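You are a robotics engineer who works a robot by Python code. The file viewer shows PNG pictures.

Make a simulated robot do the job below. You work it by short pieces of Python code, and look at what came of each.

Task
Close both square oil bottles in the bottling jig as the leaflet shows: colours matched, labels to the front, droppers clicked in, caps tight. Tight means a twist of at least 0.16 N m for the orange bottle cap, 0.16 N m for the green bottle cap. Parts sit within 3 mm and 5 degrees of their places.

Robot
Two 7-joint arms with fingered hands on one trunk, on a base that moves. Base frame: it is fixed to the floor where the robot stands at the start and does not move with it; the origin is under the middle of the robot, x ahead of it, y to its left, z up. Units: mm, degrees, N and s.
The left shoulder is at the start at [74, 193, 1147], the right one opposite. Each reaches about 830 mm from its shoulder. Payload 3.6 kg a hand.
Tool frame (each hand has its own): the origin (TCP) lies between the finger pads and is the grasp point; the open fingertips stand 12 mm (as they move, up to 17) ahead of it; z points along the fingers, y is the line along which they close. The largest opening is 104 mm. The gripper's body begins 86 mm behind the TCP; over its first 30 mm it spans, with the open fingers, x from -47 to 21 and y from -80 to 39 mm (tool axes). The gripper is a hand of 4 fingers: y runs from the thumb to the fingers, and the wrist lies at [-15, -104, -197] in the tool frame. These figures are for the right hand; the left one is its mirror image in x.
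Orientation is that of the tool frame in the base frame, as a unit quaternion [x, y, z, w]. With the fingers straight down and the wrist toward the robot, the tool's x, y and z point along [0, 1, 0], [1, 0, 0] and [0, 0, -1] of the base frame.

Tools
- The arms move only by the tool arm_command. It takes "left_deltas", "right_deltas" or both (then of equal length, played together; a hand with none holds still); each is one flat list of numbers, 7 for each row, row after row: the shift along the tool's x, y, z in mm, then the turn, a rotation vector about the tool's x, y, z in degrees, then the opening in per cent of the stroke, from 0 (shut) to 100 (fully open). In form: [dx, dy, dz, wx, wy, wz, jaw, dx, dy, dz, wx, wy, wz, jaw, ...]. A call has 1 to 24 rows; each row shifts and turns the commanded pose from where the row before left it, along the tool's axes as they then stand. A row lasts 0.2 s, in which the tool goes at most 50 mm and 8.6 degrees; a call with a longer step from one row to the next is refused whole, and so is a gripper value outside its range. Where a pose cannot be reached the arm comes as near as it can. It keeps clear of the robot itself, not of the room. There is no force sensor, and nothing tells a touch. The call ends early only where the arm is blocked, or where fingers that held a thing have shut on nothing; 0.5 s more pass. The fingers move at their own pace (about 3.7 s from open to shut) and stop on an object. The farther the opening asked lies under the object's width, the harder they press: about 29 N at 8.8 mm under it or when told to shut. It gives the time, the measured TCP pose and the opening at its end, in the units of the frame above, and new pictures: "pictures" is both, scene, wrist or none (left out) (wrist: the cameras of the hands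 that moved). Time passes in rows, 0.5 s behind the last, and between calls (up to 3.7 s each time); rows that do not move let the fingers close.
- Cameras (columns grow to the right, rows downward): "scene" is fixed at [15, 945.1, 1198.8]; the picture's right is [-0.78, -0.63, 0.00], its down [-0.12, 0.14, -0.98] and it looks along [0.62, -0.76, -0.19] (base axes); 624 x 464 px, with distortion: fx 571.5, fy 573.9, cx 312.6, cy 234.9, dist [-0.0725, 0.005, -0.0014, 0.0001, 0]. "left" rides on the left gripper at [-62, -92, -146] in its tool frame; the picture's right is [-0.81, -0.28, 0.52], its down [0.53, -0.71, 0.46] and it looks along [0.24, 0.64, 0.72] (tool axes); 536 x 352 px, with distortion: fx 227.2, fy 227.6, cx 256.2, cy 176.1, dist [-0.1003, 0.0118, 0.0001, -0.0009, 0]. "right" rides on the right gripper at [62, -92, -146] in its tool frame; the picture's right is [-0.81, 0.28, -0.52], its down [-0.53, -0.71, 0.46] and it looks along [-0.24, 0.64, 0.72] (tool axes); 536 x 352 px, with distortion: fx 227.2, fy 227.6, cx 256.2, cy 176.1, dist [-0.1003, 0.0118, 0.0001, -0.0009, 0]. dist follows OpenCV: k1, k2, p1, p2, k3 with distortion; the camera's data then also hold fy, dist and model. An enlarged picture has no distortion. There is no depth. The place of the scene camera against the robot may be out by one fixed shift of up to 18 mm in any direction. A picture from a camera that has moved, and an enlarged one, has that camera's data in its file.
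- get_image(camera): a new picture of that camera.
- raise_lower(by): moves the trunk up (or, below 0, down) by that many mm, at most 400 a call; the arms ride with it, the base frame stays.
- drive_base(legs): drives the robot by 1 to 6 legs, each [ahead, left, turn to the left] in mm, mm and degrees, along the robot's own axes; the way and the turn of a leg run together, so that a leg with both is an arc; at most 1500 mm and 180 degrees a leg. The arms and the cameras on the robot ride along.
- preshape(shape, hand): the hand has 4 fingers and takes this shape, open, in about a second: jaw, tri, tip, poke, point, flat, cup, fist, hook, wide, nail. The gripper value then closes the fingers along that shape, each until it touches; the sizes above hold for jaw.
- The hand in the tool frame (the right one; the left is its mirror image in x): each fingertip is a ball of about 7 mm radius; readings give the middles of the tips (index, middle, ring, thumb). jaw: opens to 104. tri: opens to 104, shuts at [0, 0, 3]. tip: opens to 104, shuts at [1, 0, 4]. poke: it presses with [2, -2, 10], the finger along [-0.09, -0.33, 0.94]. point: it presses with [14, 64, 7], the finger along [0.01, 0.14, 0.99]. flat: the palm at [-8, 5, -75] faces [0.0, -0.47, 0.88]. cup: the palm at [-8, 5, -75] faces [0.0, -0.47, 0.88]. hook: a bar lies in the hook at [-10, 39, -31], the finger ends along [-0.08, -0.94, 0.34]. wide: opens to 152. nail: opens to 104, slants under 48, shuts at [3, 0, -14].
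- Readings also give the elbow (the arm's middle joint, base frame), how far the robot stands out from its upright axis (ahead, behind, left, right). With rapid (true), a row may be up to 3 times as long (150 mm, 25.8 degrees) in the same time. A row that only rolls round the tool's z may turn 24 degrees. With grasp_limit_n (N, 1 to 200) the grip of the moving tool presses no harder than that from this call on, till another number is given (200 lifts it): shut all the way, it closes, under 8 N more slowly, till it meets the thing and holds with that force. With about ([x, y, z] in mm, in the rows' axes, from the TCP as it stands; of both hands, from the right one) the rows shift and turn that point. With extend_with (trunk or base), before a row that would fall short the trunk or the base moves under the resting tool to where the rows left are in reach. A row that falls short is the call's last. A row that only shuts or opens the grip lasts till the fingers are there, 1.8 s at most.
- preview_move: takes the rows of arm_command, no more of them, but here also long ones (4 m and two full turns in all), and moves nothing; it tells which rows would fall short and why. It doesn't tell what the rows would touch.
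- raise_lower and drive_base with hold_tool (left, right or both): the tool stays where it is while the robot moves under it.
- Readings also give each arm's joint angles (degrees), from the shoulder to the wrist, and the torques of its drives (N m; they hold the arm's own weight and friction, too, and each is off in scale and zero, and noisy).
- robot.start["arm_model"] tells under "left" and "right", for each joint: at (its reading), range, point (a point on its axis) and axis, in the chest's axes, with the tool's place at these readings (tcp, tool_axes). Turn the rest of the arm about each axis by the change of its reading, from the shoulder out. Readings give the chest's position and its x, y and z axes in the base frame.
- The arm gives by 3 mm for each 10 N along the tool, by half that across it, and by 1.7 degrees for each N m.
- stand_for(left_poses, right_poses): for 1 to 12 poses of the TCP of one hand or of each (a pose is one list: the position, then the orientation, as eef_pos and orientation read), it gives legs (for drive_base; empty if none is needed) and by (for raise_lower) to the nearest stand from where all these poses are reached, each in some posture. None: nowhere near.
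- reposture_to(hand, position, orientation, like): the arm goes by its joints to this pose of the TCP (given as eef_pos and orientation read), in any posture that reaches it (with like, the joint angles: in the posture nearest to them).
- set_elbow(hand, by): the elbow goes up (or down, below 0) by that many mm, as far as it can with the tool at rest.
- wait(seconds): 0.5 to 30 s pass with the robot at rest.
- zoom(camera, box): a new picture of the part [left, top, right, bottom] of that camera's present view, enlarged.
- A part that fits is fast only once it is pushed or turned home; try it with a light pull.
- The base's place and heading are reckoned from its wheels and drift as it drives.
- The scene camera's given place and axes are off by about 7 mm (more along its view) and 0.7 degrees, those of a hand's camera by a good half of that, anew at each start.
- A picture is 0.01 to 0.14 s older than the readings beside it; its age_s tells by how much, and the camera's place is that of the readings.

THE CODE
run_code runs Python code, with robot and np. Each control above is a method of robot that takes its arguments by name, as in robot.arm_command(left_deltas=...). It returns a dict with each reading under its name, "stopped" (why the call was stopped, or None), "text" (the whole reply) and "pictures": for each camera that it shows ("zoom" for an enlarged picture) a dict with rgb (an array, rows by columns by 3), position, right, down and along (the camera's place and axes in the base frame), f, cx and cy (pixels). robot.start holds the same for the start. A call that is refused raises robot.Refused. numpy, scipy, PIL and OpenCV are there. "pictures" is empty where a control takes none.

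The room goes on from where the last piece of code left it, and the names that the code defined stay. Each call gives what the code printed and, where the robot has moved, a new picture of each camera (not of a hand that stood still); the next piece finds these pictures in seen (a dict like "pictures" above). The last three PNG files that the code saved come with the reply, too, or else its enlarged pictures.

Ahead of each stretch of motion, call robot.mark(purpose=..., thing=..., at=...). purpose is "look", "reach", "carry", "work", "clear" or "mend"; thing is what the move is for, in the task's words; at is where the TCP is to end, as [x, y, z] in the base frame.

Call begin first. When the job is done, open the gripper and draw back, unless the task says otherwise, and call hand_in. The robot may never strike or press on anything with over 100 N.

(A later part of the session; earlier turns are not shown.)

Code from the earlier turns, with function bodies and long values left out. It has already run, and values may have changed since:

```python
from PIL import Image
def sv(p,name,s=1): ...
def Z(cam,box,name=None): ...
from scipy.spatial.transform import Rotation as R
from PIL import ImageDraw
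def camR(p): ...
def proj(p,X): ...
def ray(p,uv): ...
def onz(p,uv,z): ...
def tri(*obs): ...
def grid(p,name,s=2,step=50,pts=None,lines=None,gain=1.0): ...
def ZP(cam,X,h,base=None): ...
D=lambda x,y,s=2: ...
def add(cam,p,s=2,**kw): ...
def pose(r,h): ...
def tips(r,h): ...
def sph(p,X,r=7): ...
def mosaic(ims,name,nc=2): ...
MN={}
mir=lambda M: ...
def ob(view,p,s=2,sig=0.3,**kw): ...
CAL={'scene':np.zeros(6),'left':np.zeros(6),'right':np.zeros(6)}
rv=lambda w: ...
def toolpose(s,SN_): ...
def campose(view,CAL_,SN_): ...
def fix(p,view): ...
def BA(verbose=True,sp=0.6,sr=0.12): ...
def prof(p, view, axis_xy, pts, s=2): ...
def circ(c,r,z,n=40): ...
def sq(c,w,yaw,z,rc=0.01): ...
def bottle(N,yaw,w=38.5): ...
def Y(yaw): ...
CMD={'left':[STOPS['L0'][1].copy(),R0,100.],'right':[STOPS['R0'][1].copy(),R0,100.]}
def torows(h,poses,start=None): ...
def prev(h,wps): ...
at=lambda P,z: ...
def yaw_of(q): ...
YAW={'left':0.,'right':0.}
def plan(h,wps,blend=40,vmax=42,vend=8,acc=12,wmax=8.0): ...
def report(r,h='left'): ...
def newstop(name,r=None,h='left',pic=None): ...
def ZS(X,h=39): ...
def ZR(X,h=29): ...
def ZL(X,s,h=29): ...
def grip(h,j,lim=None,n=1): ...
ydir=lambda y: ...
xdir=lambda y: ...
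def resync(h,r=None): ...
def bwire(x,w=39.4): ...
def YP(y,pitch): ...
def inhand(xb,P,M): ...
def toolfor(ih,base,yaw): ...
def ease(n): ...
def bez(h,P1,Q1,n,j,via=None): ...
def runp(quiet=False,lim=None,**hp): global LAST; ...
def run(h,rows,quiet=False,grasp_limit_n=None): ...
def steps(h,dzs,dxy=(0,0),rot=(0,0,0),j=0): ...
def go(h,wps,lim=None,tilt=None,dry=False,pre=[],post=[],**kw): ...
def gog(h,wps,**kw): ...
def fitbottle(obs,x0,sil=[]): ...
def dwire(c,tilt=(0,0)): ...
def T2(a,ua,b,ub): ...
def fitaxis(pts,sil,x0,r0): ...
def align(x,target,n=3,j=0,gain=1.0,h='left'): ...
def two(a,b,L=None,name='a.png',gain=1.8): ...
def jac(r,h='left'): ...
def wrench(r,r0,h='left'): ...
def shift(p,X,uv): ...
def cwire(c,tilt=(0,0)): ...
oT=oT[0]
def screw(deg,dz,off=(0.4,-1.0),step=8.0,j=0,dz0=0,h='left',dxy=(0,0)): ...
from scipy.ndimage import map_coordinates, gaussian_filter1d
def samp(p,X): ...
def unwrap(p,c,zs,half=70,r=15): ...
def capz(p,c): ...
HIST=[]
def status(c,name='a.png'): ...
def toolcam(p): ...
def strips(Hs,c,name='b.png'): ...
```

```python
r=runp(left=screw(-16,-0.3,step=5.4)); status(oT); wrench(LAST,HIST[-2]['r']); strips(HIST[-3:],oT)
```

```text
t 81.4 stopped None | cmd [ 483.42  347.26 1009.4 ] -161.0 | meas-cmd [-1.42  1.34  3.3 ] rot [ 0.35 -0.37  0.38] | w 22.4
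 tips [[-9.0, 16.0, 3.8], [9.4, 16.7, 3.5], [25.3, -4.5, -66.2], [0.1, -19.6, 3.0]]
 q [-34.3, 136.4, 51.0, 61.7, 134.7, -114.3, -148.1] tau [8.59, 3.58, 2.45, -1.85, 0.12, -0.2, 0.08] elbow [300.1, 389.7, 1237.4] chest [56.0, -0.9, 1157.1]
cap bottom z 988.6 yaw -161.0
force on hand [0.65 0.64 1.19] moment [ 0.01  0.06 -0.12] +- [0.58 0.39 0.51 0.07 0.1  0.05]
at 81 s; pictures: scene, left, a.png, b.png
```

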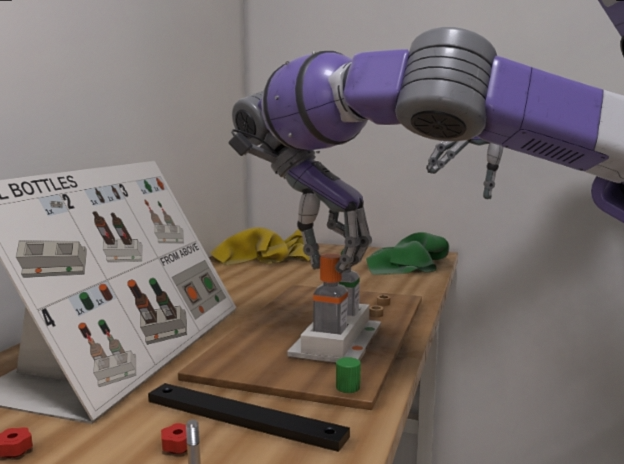

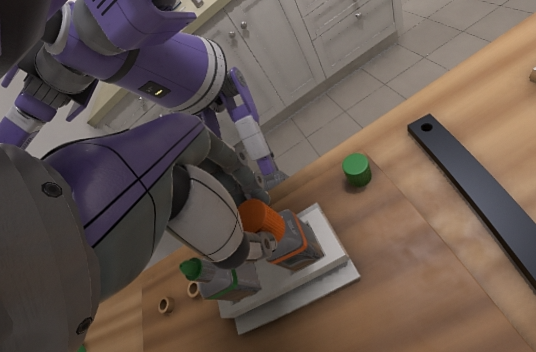

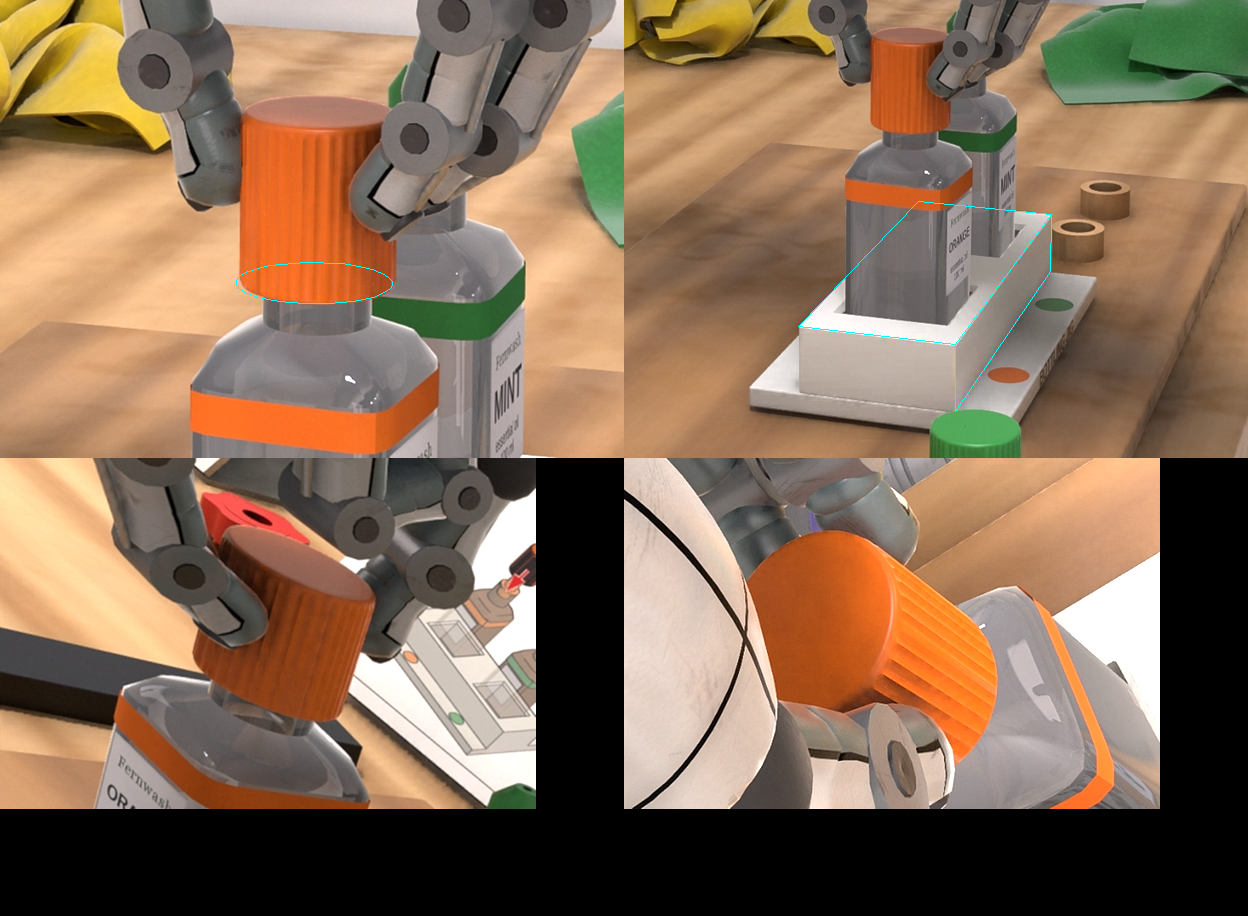

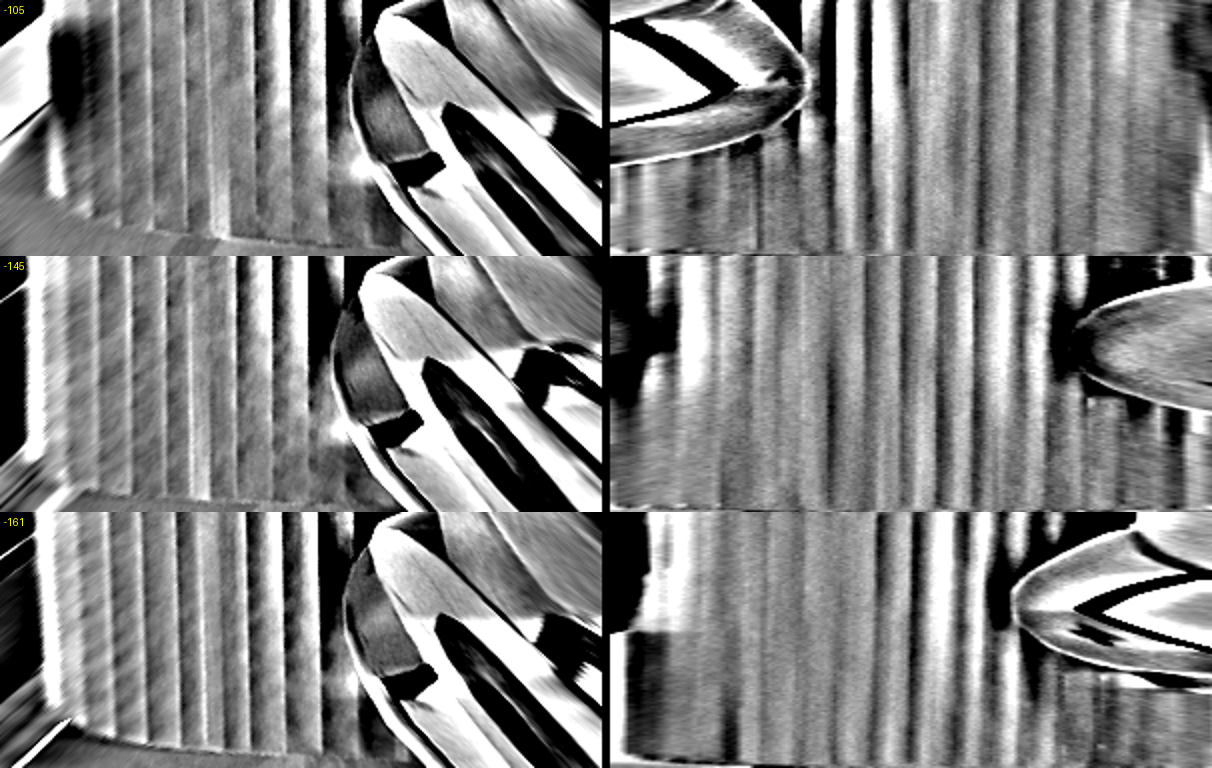

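```python
def rewind(y1,Pend,j=52,h='left'):
    p,q,_=CMD[h]; tot=y1-YAW[h]-7; n=int(np.ceil(abs(tot)/21))+1
    v=np.ones(n); v[0]=v[-1]=.55; v*=tot/v.sum(); assert np.abs(v).max()<23.5
    out=[(p,q,j)]+[(p,q*R.from_euler('z',-a,degrees=True),j) for a in np.cumsum(v)]+[(np.array(Pend,float),Y(y1),j-8)]
    return out
ps=rewind(110,[484.4,348.0,1011.5])
t=robot.preview_move(left_deltas=torows('left',ps))['text'].split('\n')[0]; print(t); assert t.startswith('every')
_tr=torows
def torows(h,poses,start=None): return [0.0 if abs(a)<1e-7 else a for a in _tr(h,poses,start)]
r=runp(left=ps); status(oT); FREE=LAST
```

```text
every row is in reach
t 86.1 stopped None | cmd [ 484.4  348.  1011.5] 110.0 | meas-cmd [ 0.   1.8 -0.5] rot [ 0.4  -0.28  0.04] | w 46.0
 tips [[-8.6, 29.7, 4.0], [9.1, 30.0, 4.4], [24.7, -6.7, -55.7], [-0.1, -29.2, 2.8]]
 q [-15.5, 139.9, 35.4, 98.1, 101.3, -98.4, 148.0] tau [9.39, 4.65, 3.77, -3.4, -0.41, -0.5, 0.09] elbow [269.8, 381.4, 1306.9] chest [56.4, 0.2, 1156.6]
cap bottom z 988.55 yaw 110.0
at 86 s; pictures: scene, left, a.png
```

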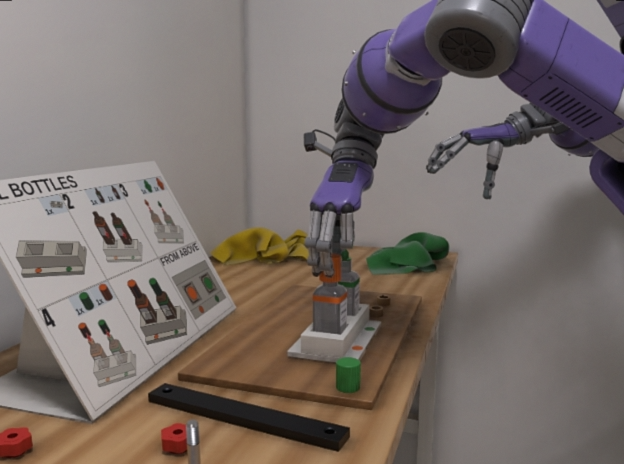

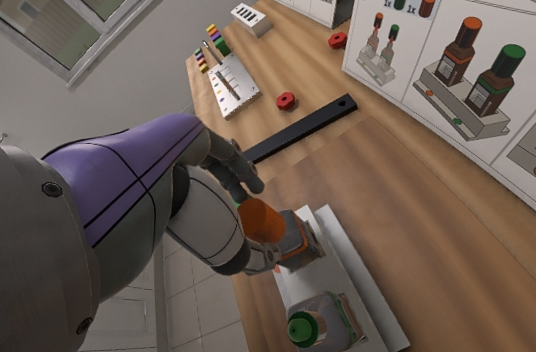

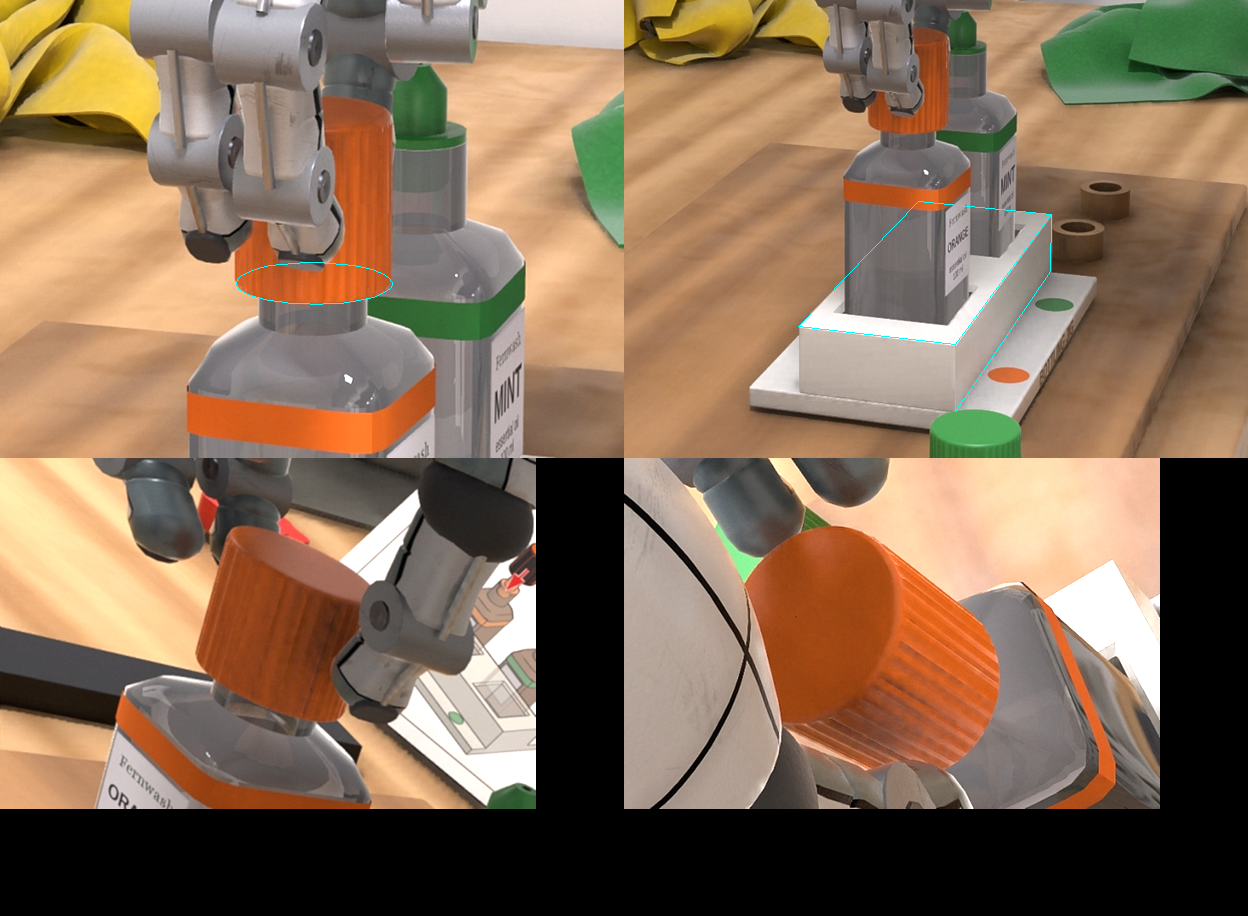

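```python
r=runp(left=steps('left',[0,0],j=0),lim=13); status(oT)
r=runp(left=screw(-40,-0.4,dz0=-3)); status(oT); strips(HIST[-2:],oT)
```

```text
t 88.4 stopped None | cmd [ 484.4  348.  1011.5] 110.0 | meas-cmd [-0.1  1.8 -0.8] rot [ 0.4  -0.28 -0.08] | w 23.1
 tips [[-7.5, 16.0, 3.9], [8.1, 16.3, 3.9], [25.0, -7.1, -62.3], [-0.3, -20.7, 3.1]]
 q [-15.5, 139.9, 35.4, 98.2, 101.1, -98.3, 147.9] tau [9.68, 4.46, 3.75, -3.88, -0.38, -0.63, 0.14] elbow [269.8, 381.4, 1306.9] chest [56.4, 0.2, 1156.6]
cap bottom z 988.5 yaw 110.0
t 90.0 stopped None | cmd [ 485.08  347.73 1008.1 ] 70.0 | meas-cmd [-1.98  2.67  0.7 ] rot [ 0.48 -0.55  0.19] | w 21.8
 tips [[-8.9, 16.1, 4.4], [9.2, 16.0, 2.9], [25.6, -4.0, -65.8], [-1.2, -20.7, 3.6]]
 q [-7.2, 128.9, 33.6, 115.8, 80.3, -87.1, 121.9] tau [7.3, 5.22, 2.95, -1.57, 0.07, 0.02, -0.06] elbow [218.2, 423.5, 1299.4] chest [56.0, 0.4, 1156.5]
cap bottom z 988.3 yaw 70.0
at 90 s; pictures: scene, left, a.png, b.png
```

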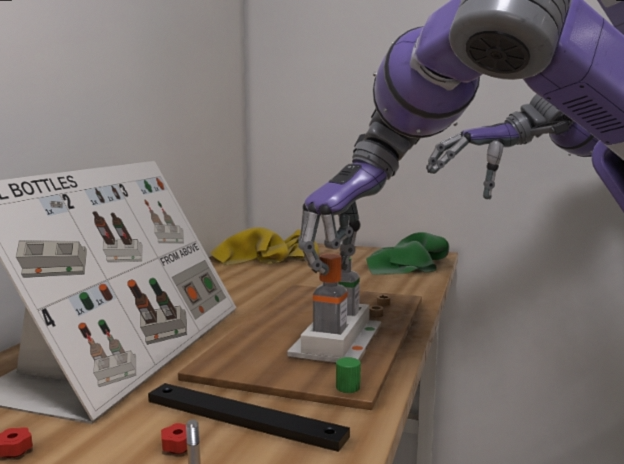

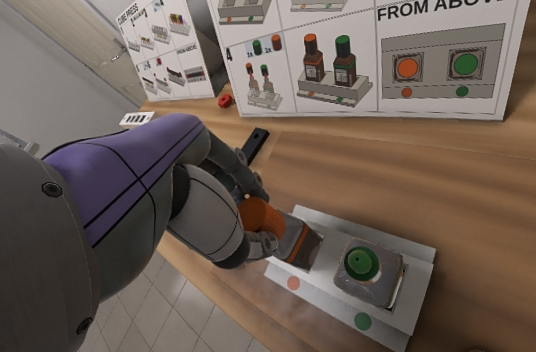

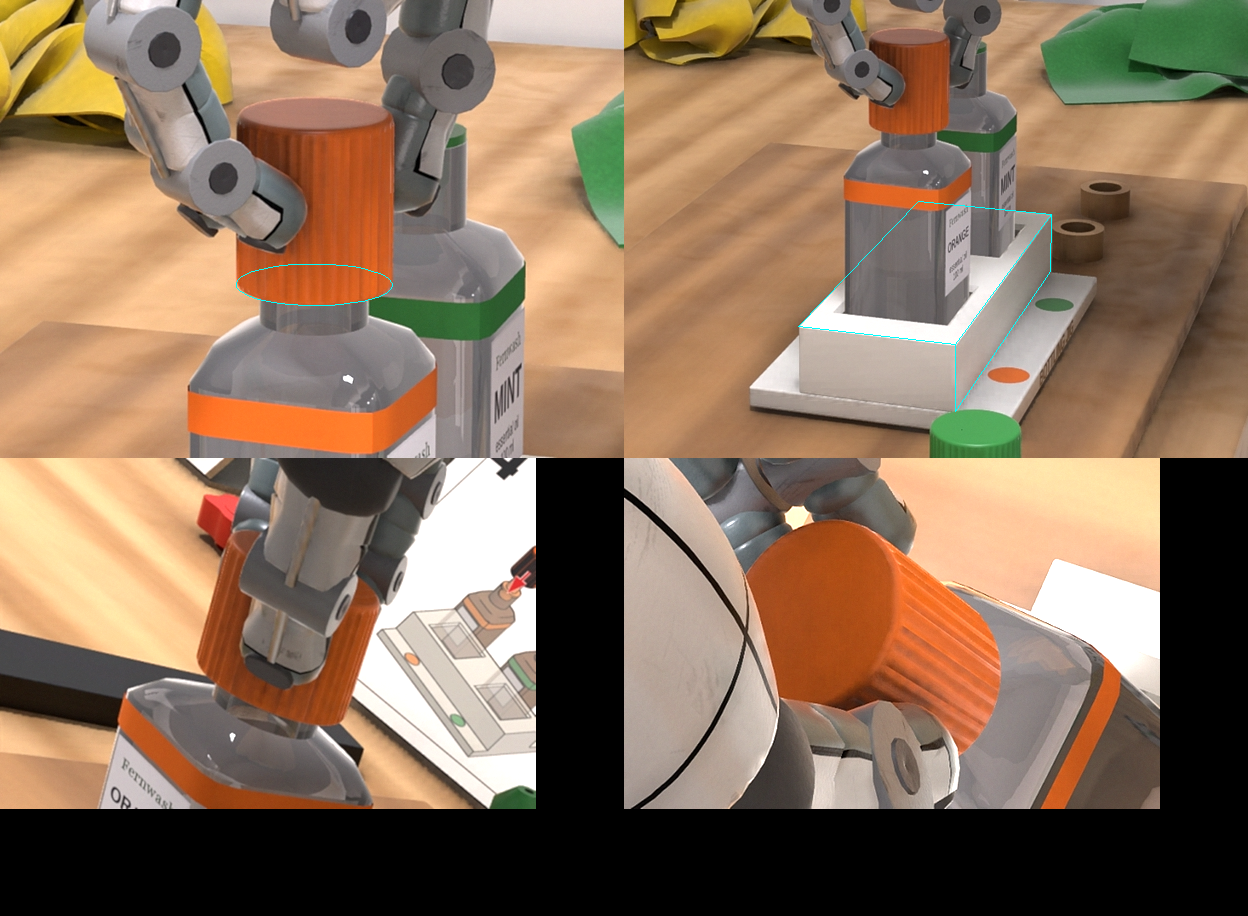

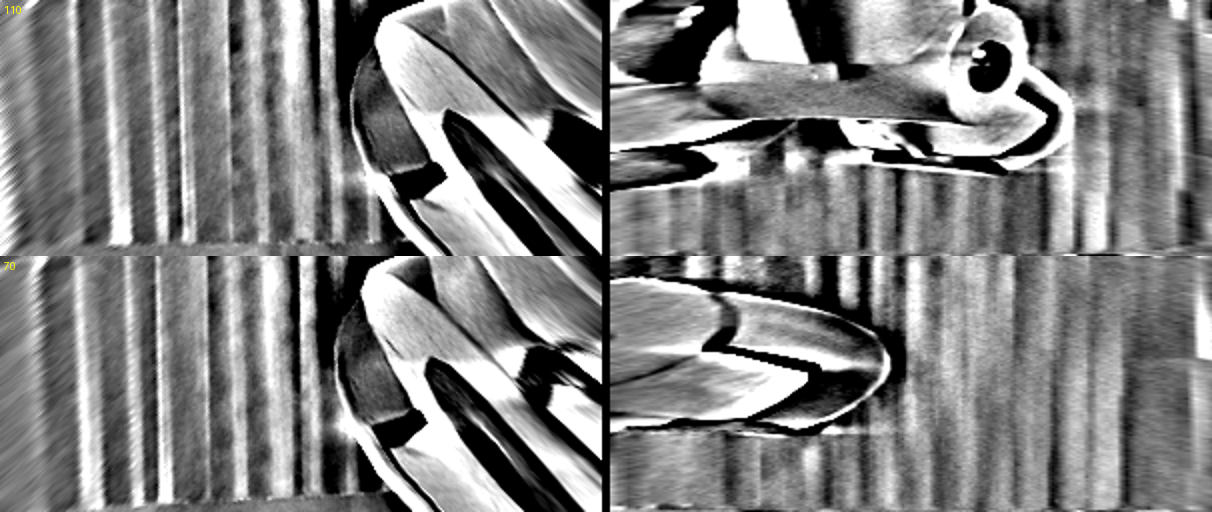

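```python
r=runp(left=screw(-40,-0.4,dxy=(0,-0.5))); status(oT); strips(HIST[-3:],oT)
```

```text
t 91.5 stopped None | cmd [ 485.43  346.58 1007.7 ] 30.0 | meas-cmd [-1.03  0.92  1.1 ] rot [ 0.28 -0.43  0.16] | w 21.8
 tips [[-8.9, 16.1, 4.4], [9.2, 15.5, 4.6], [25.6, -4.0, -65.8], [-0.4, -19.6, 2.8]]
 q [3.2, 111.7, 28.4, 123.3, 68.5, -70.9, 82.0] tau [5.07, 7.38, 3.47, -0.7, 0.15, 0.22, 0.04] elbow [153.8, 476.1, 1251.2] chest [56.4, 0.0, 1156.5]
cap bottom z 987.95 yaw 30.0
at 91 s; pictures: scene, left, a.png, b.png
```

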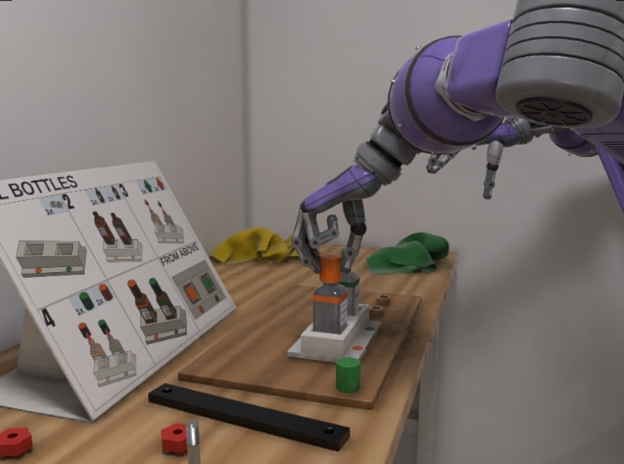

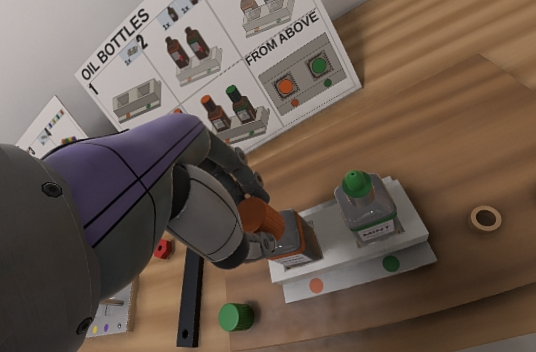

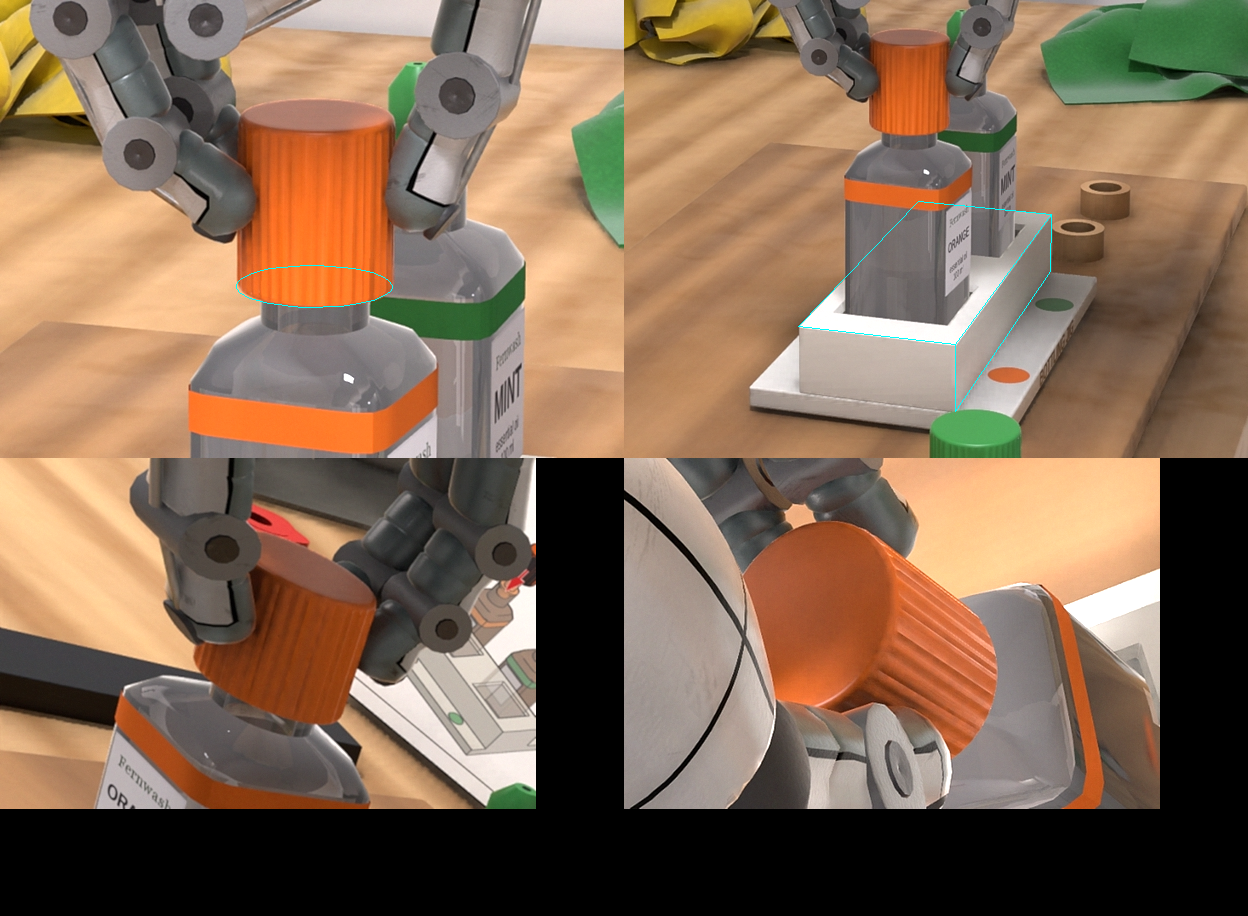

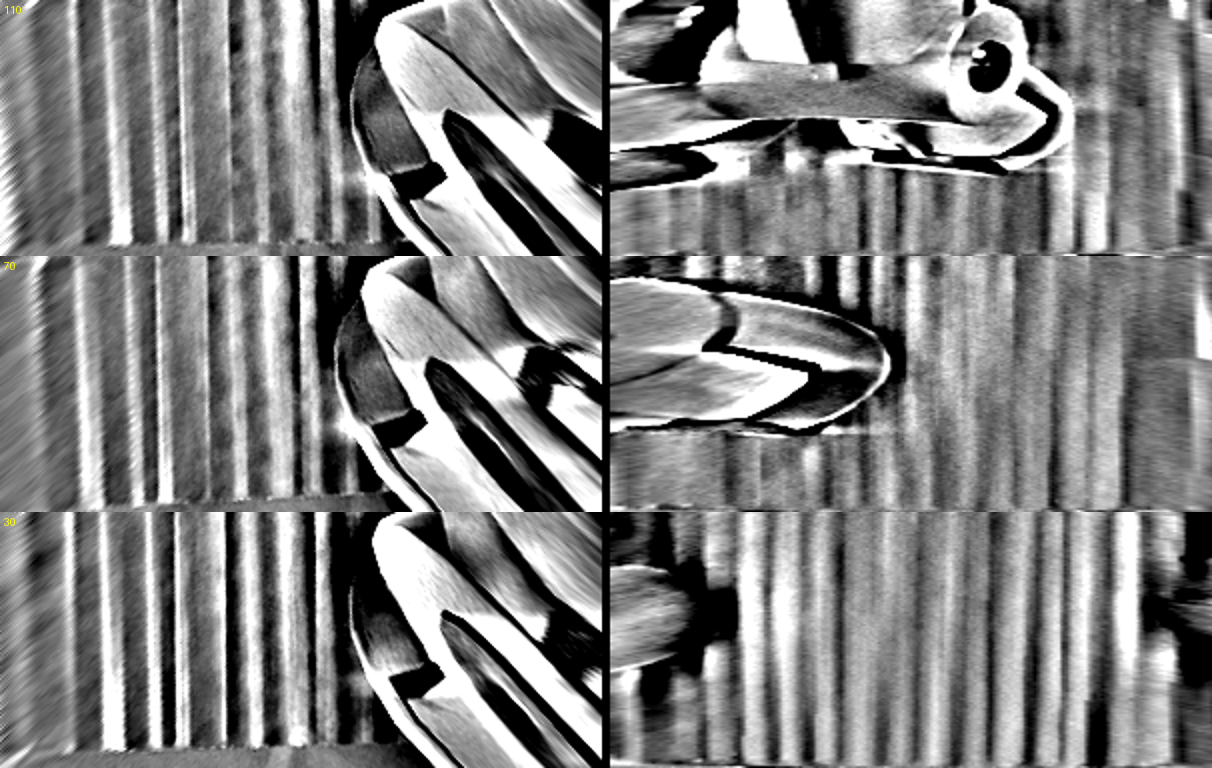

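```python
r=runp(left=screw(-48,-0.5)); status(oT); strips(HIST[-2:],oT)
```

```text
t 93.2 stopped None | cmd [ 485.19  345.73 1007.2 ] -18.0 | meas-cmd [-0.49  1.47  1.2 ] rot [ 0.19 -0.85  0.02] | w 22.0
 tips [[-8.9, 16.1, 4.4], [9.2, 15.5, 4.6], [25.6, -4.0, -65.8], [-0.4, -19.6, 2.8]]
 q [9.0, 97.7, 26.8, 113.9, 91.7, -55.2, 11.2] tau [4.57, 8.13, 4.33, -1.06, 0.15, 0.25, 0.08] elbow [117.9, 498.9, 1190.7] chest [56.3, 0.1, 1156.5]
cap bottom z 987.5 yaw -18.0
at 93 s; pictures: scene, left, a.png, b.png
```

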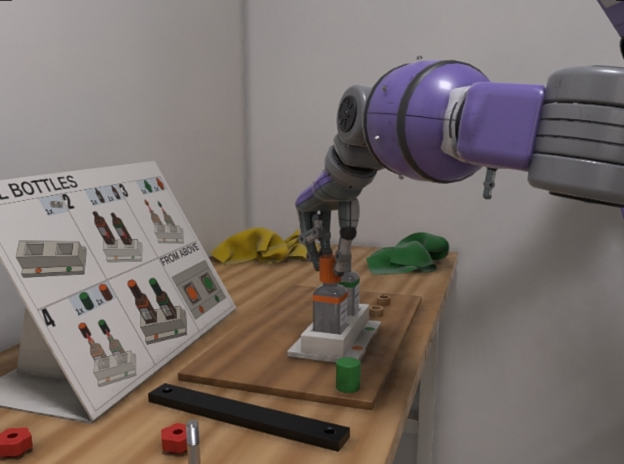

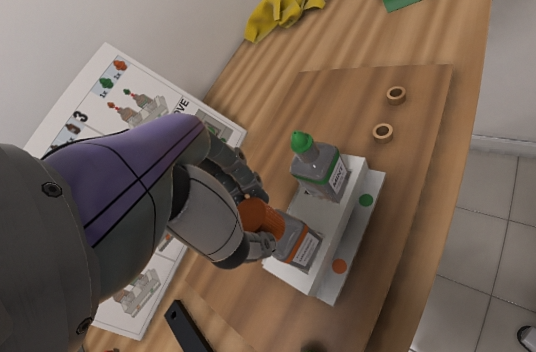

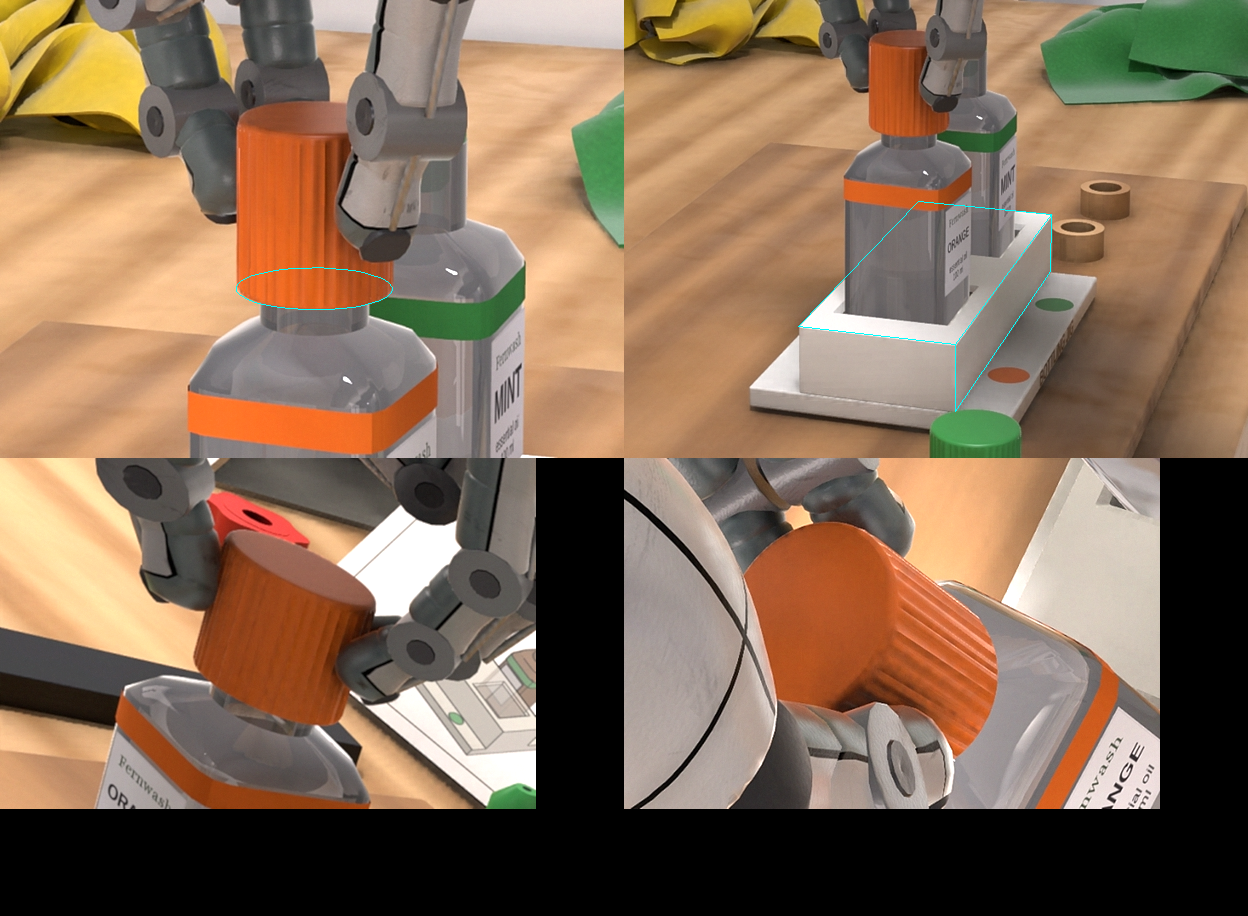

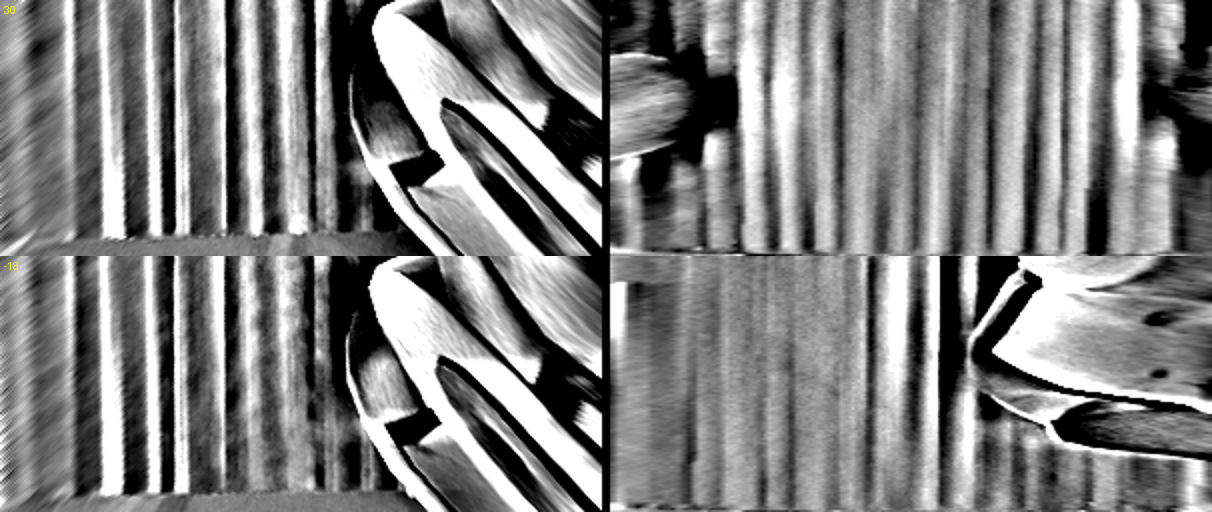

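```python
r=runp(left=screw(-40,-0.5)); status(oT); strips(HIST[-2:],oT)
```

```text
t 94.9 stopped None | cmd [ 484.56  345.36 1006.7 ] -58.0 | meas-cmd [-1.06  1.14  2.3 ] rot [ 0.09 -0.33  0.27] | w 22.8
 tips [[-7.5, 15.9, 3.1], [8.2, 15.6, 3.6], [25.6, -4.0, -65.8], [0.1, -21.4, 4.1]]
 q [-5.9, 106.2, 34.5, 95.6, 130.9, -60.6, -51.6] tau [5.49, 7.86, 3.19, -0.07, 0.24, -0.32, 0.17] elbow [154.6, 490.0, 1215.0] chest [56.3, 0.1, 1156.5]
cap bottom z 987.4 yaw -58.0
at 95 s; pictures: scene, left, a.png, b.png
```

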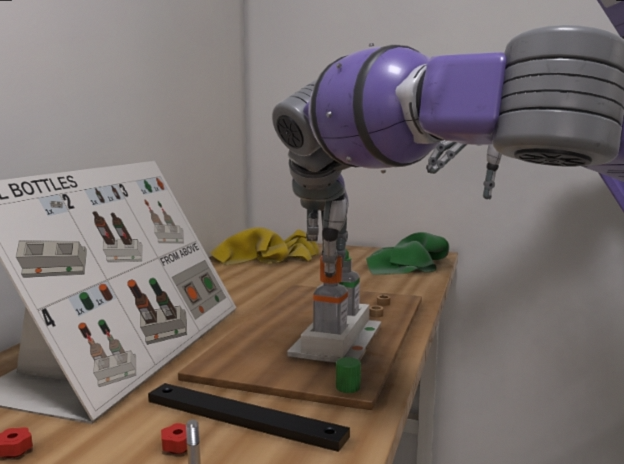

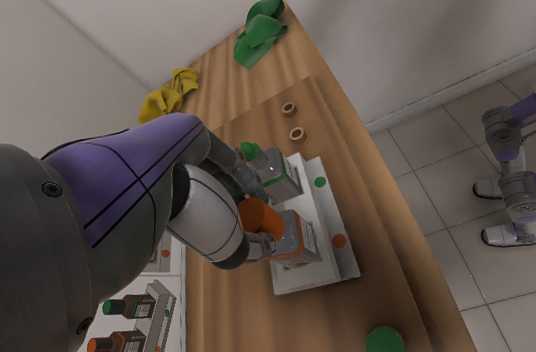

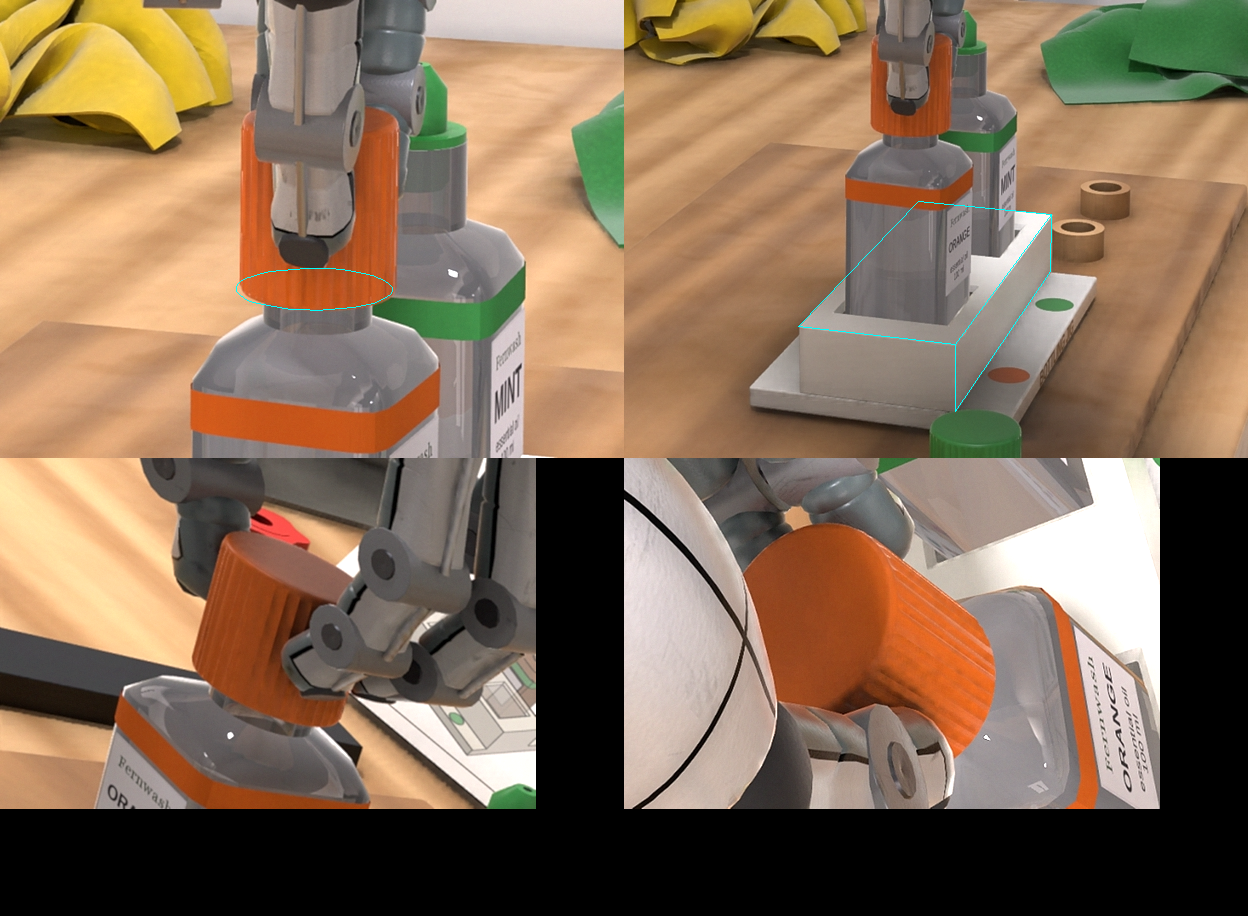

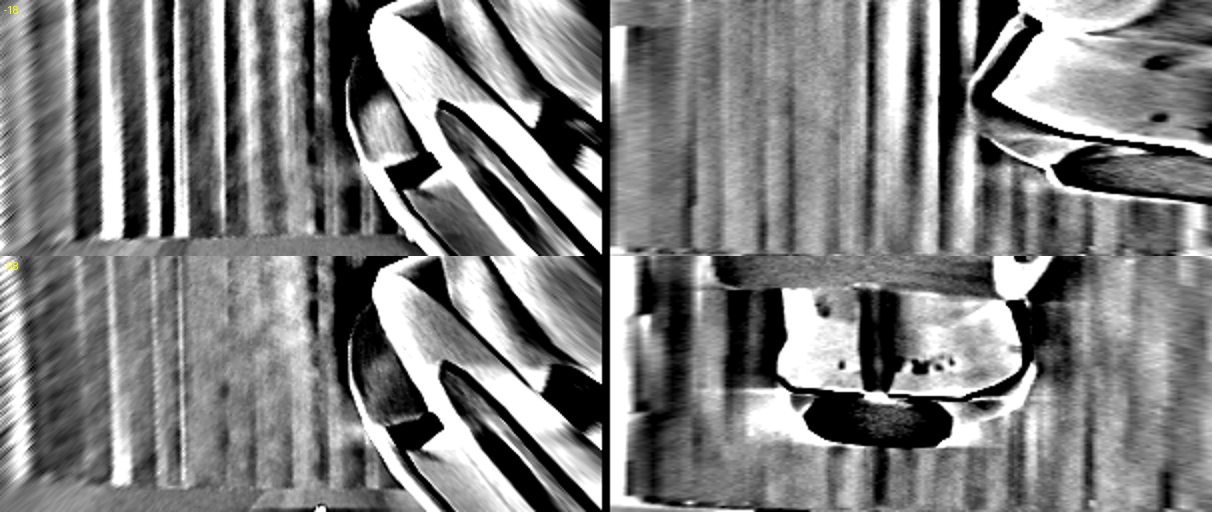

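```python
r=runp(left=screw(-40,-0.4,dxy=(0.9,0.8))); status(oT); strips(HIST[-3:],oT)
```

```text
t 96.3 stopped None | cmd [ 484.73  346.29 1006.3 ] -98.0 | meas-cmd [-1.03  2.01  1.1 ] rot [-0.05 -0.69  0.2 ] | w 22.8
 tips [[-7.5, 15.9, 3.1], [8.2, 15.6, 3.6], [25.6, -4.0, -65.8], [0.1, -21.4, 4.1]]
 q [-23.0, 119.1, 43.9, 75.9, 147.1, -84.3, -95.8] tau [6.82, 5.69, 2.96, -1.87, -0.06, -0.45, 0.08] elbow [221.2, 452.9, 1232.8] chest [56.3, -0.1, 1156.5]
cap bottom z 986.75 yaw -98.0
at 96 s; pictures: scene, left, a.png, b.png
```

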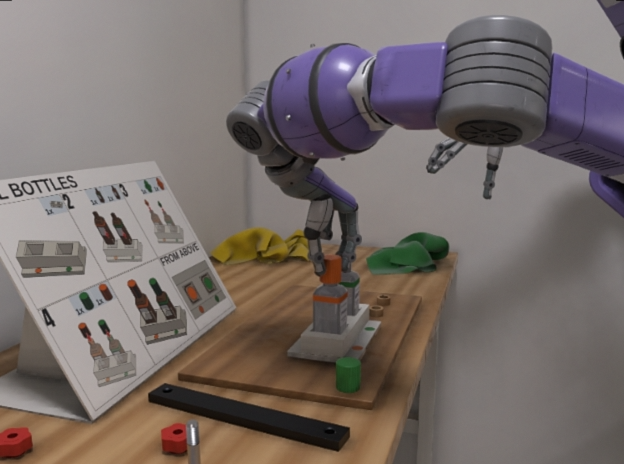

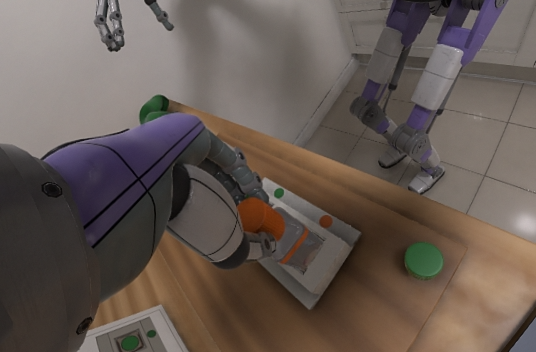

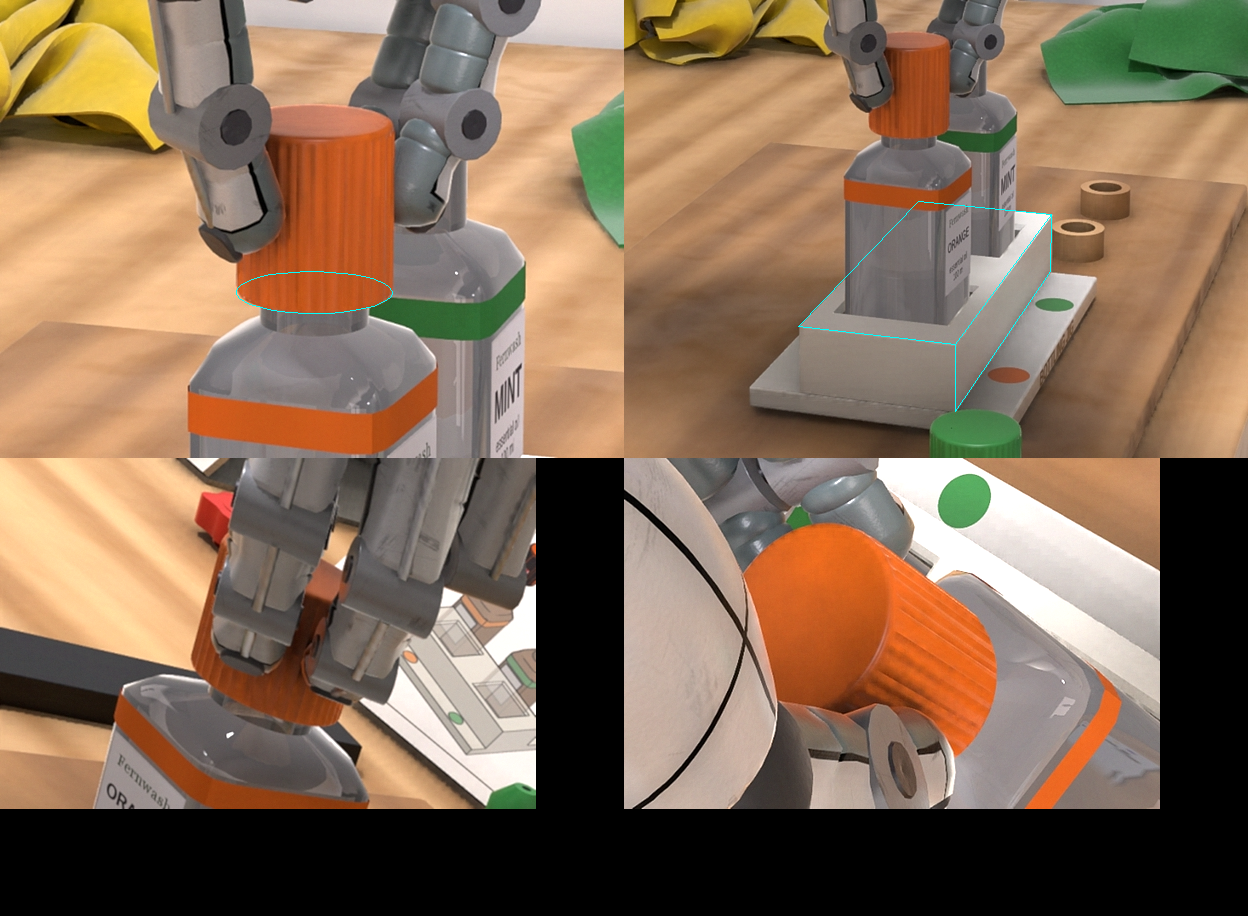

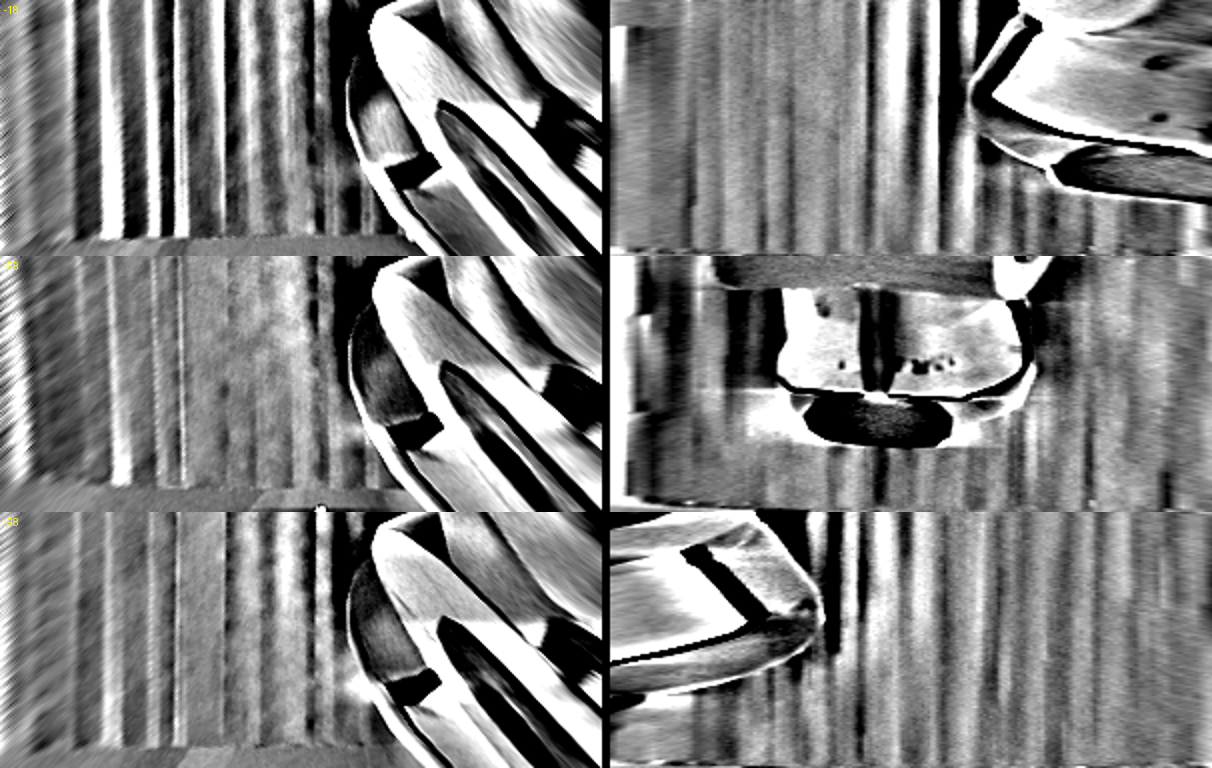

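```python
r=runp(left=screw(-48,-0.5,dxy=(0.3,0.3))); status(oT); strips(HIST[-2:],oT)
```

```text
t 98.0 stopped None | cmd [ 484.51  347.3  1005.8 ] -146.0 | meas-cmd [-1.91  0.4   2.6 ] rot [-0.06 -0.36 -0.05] | w 21.6
 tips [[-7.5, 15.9, 3.1], [8.2, 15.6, 3.6], [25.6, -4.0, -65.8], [0.1, -21.4, 4.1]]
 q [-33.3, 133.7, 49.2, 61.7, 140.7, -109.2, -136.8] tau [8.89, 2.83, 2.86, -2.99, -0.35, -0.09, 0.01] elbow [289.1, 401.0, 1232.6] chest [55.9, -0.2, 1156.5]
cap bottom z 986.3 yaw -146.0
at 98 s; pictures: scene, left, a.png, b.png
```

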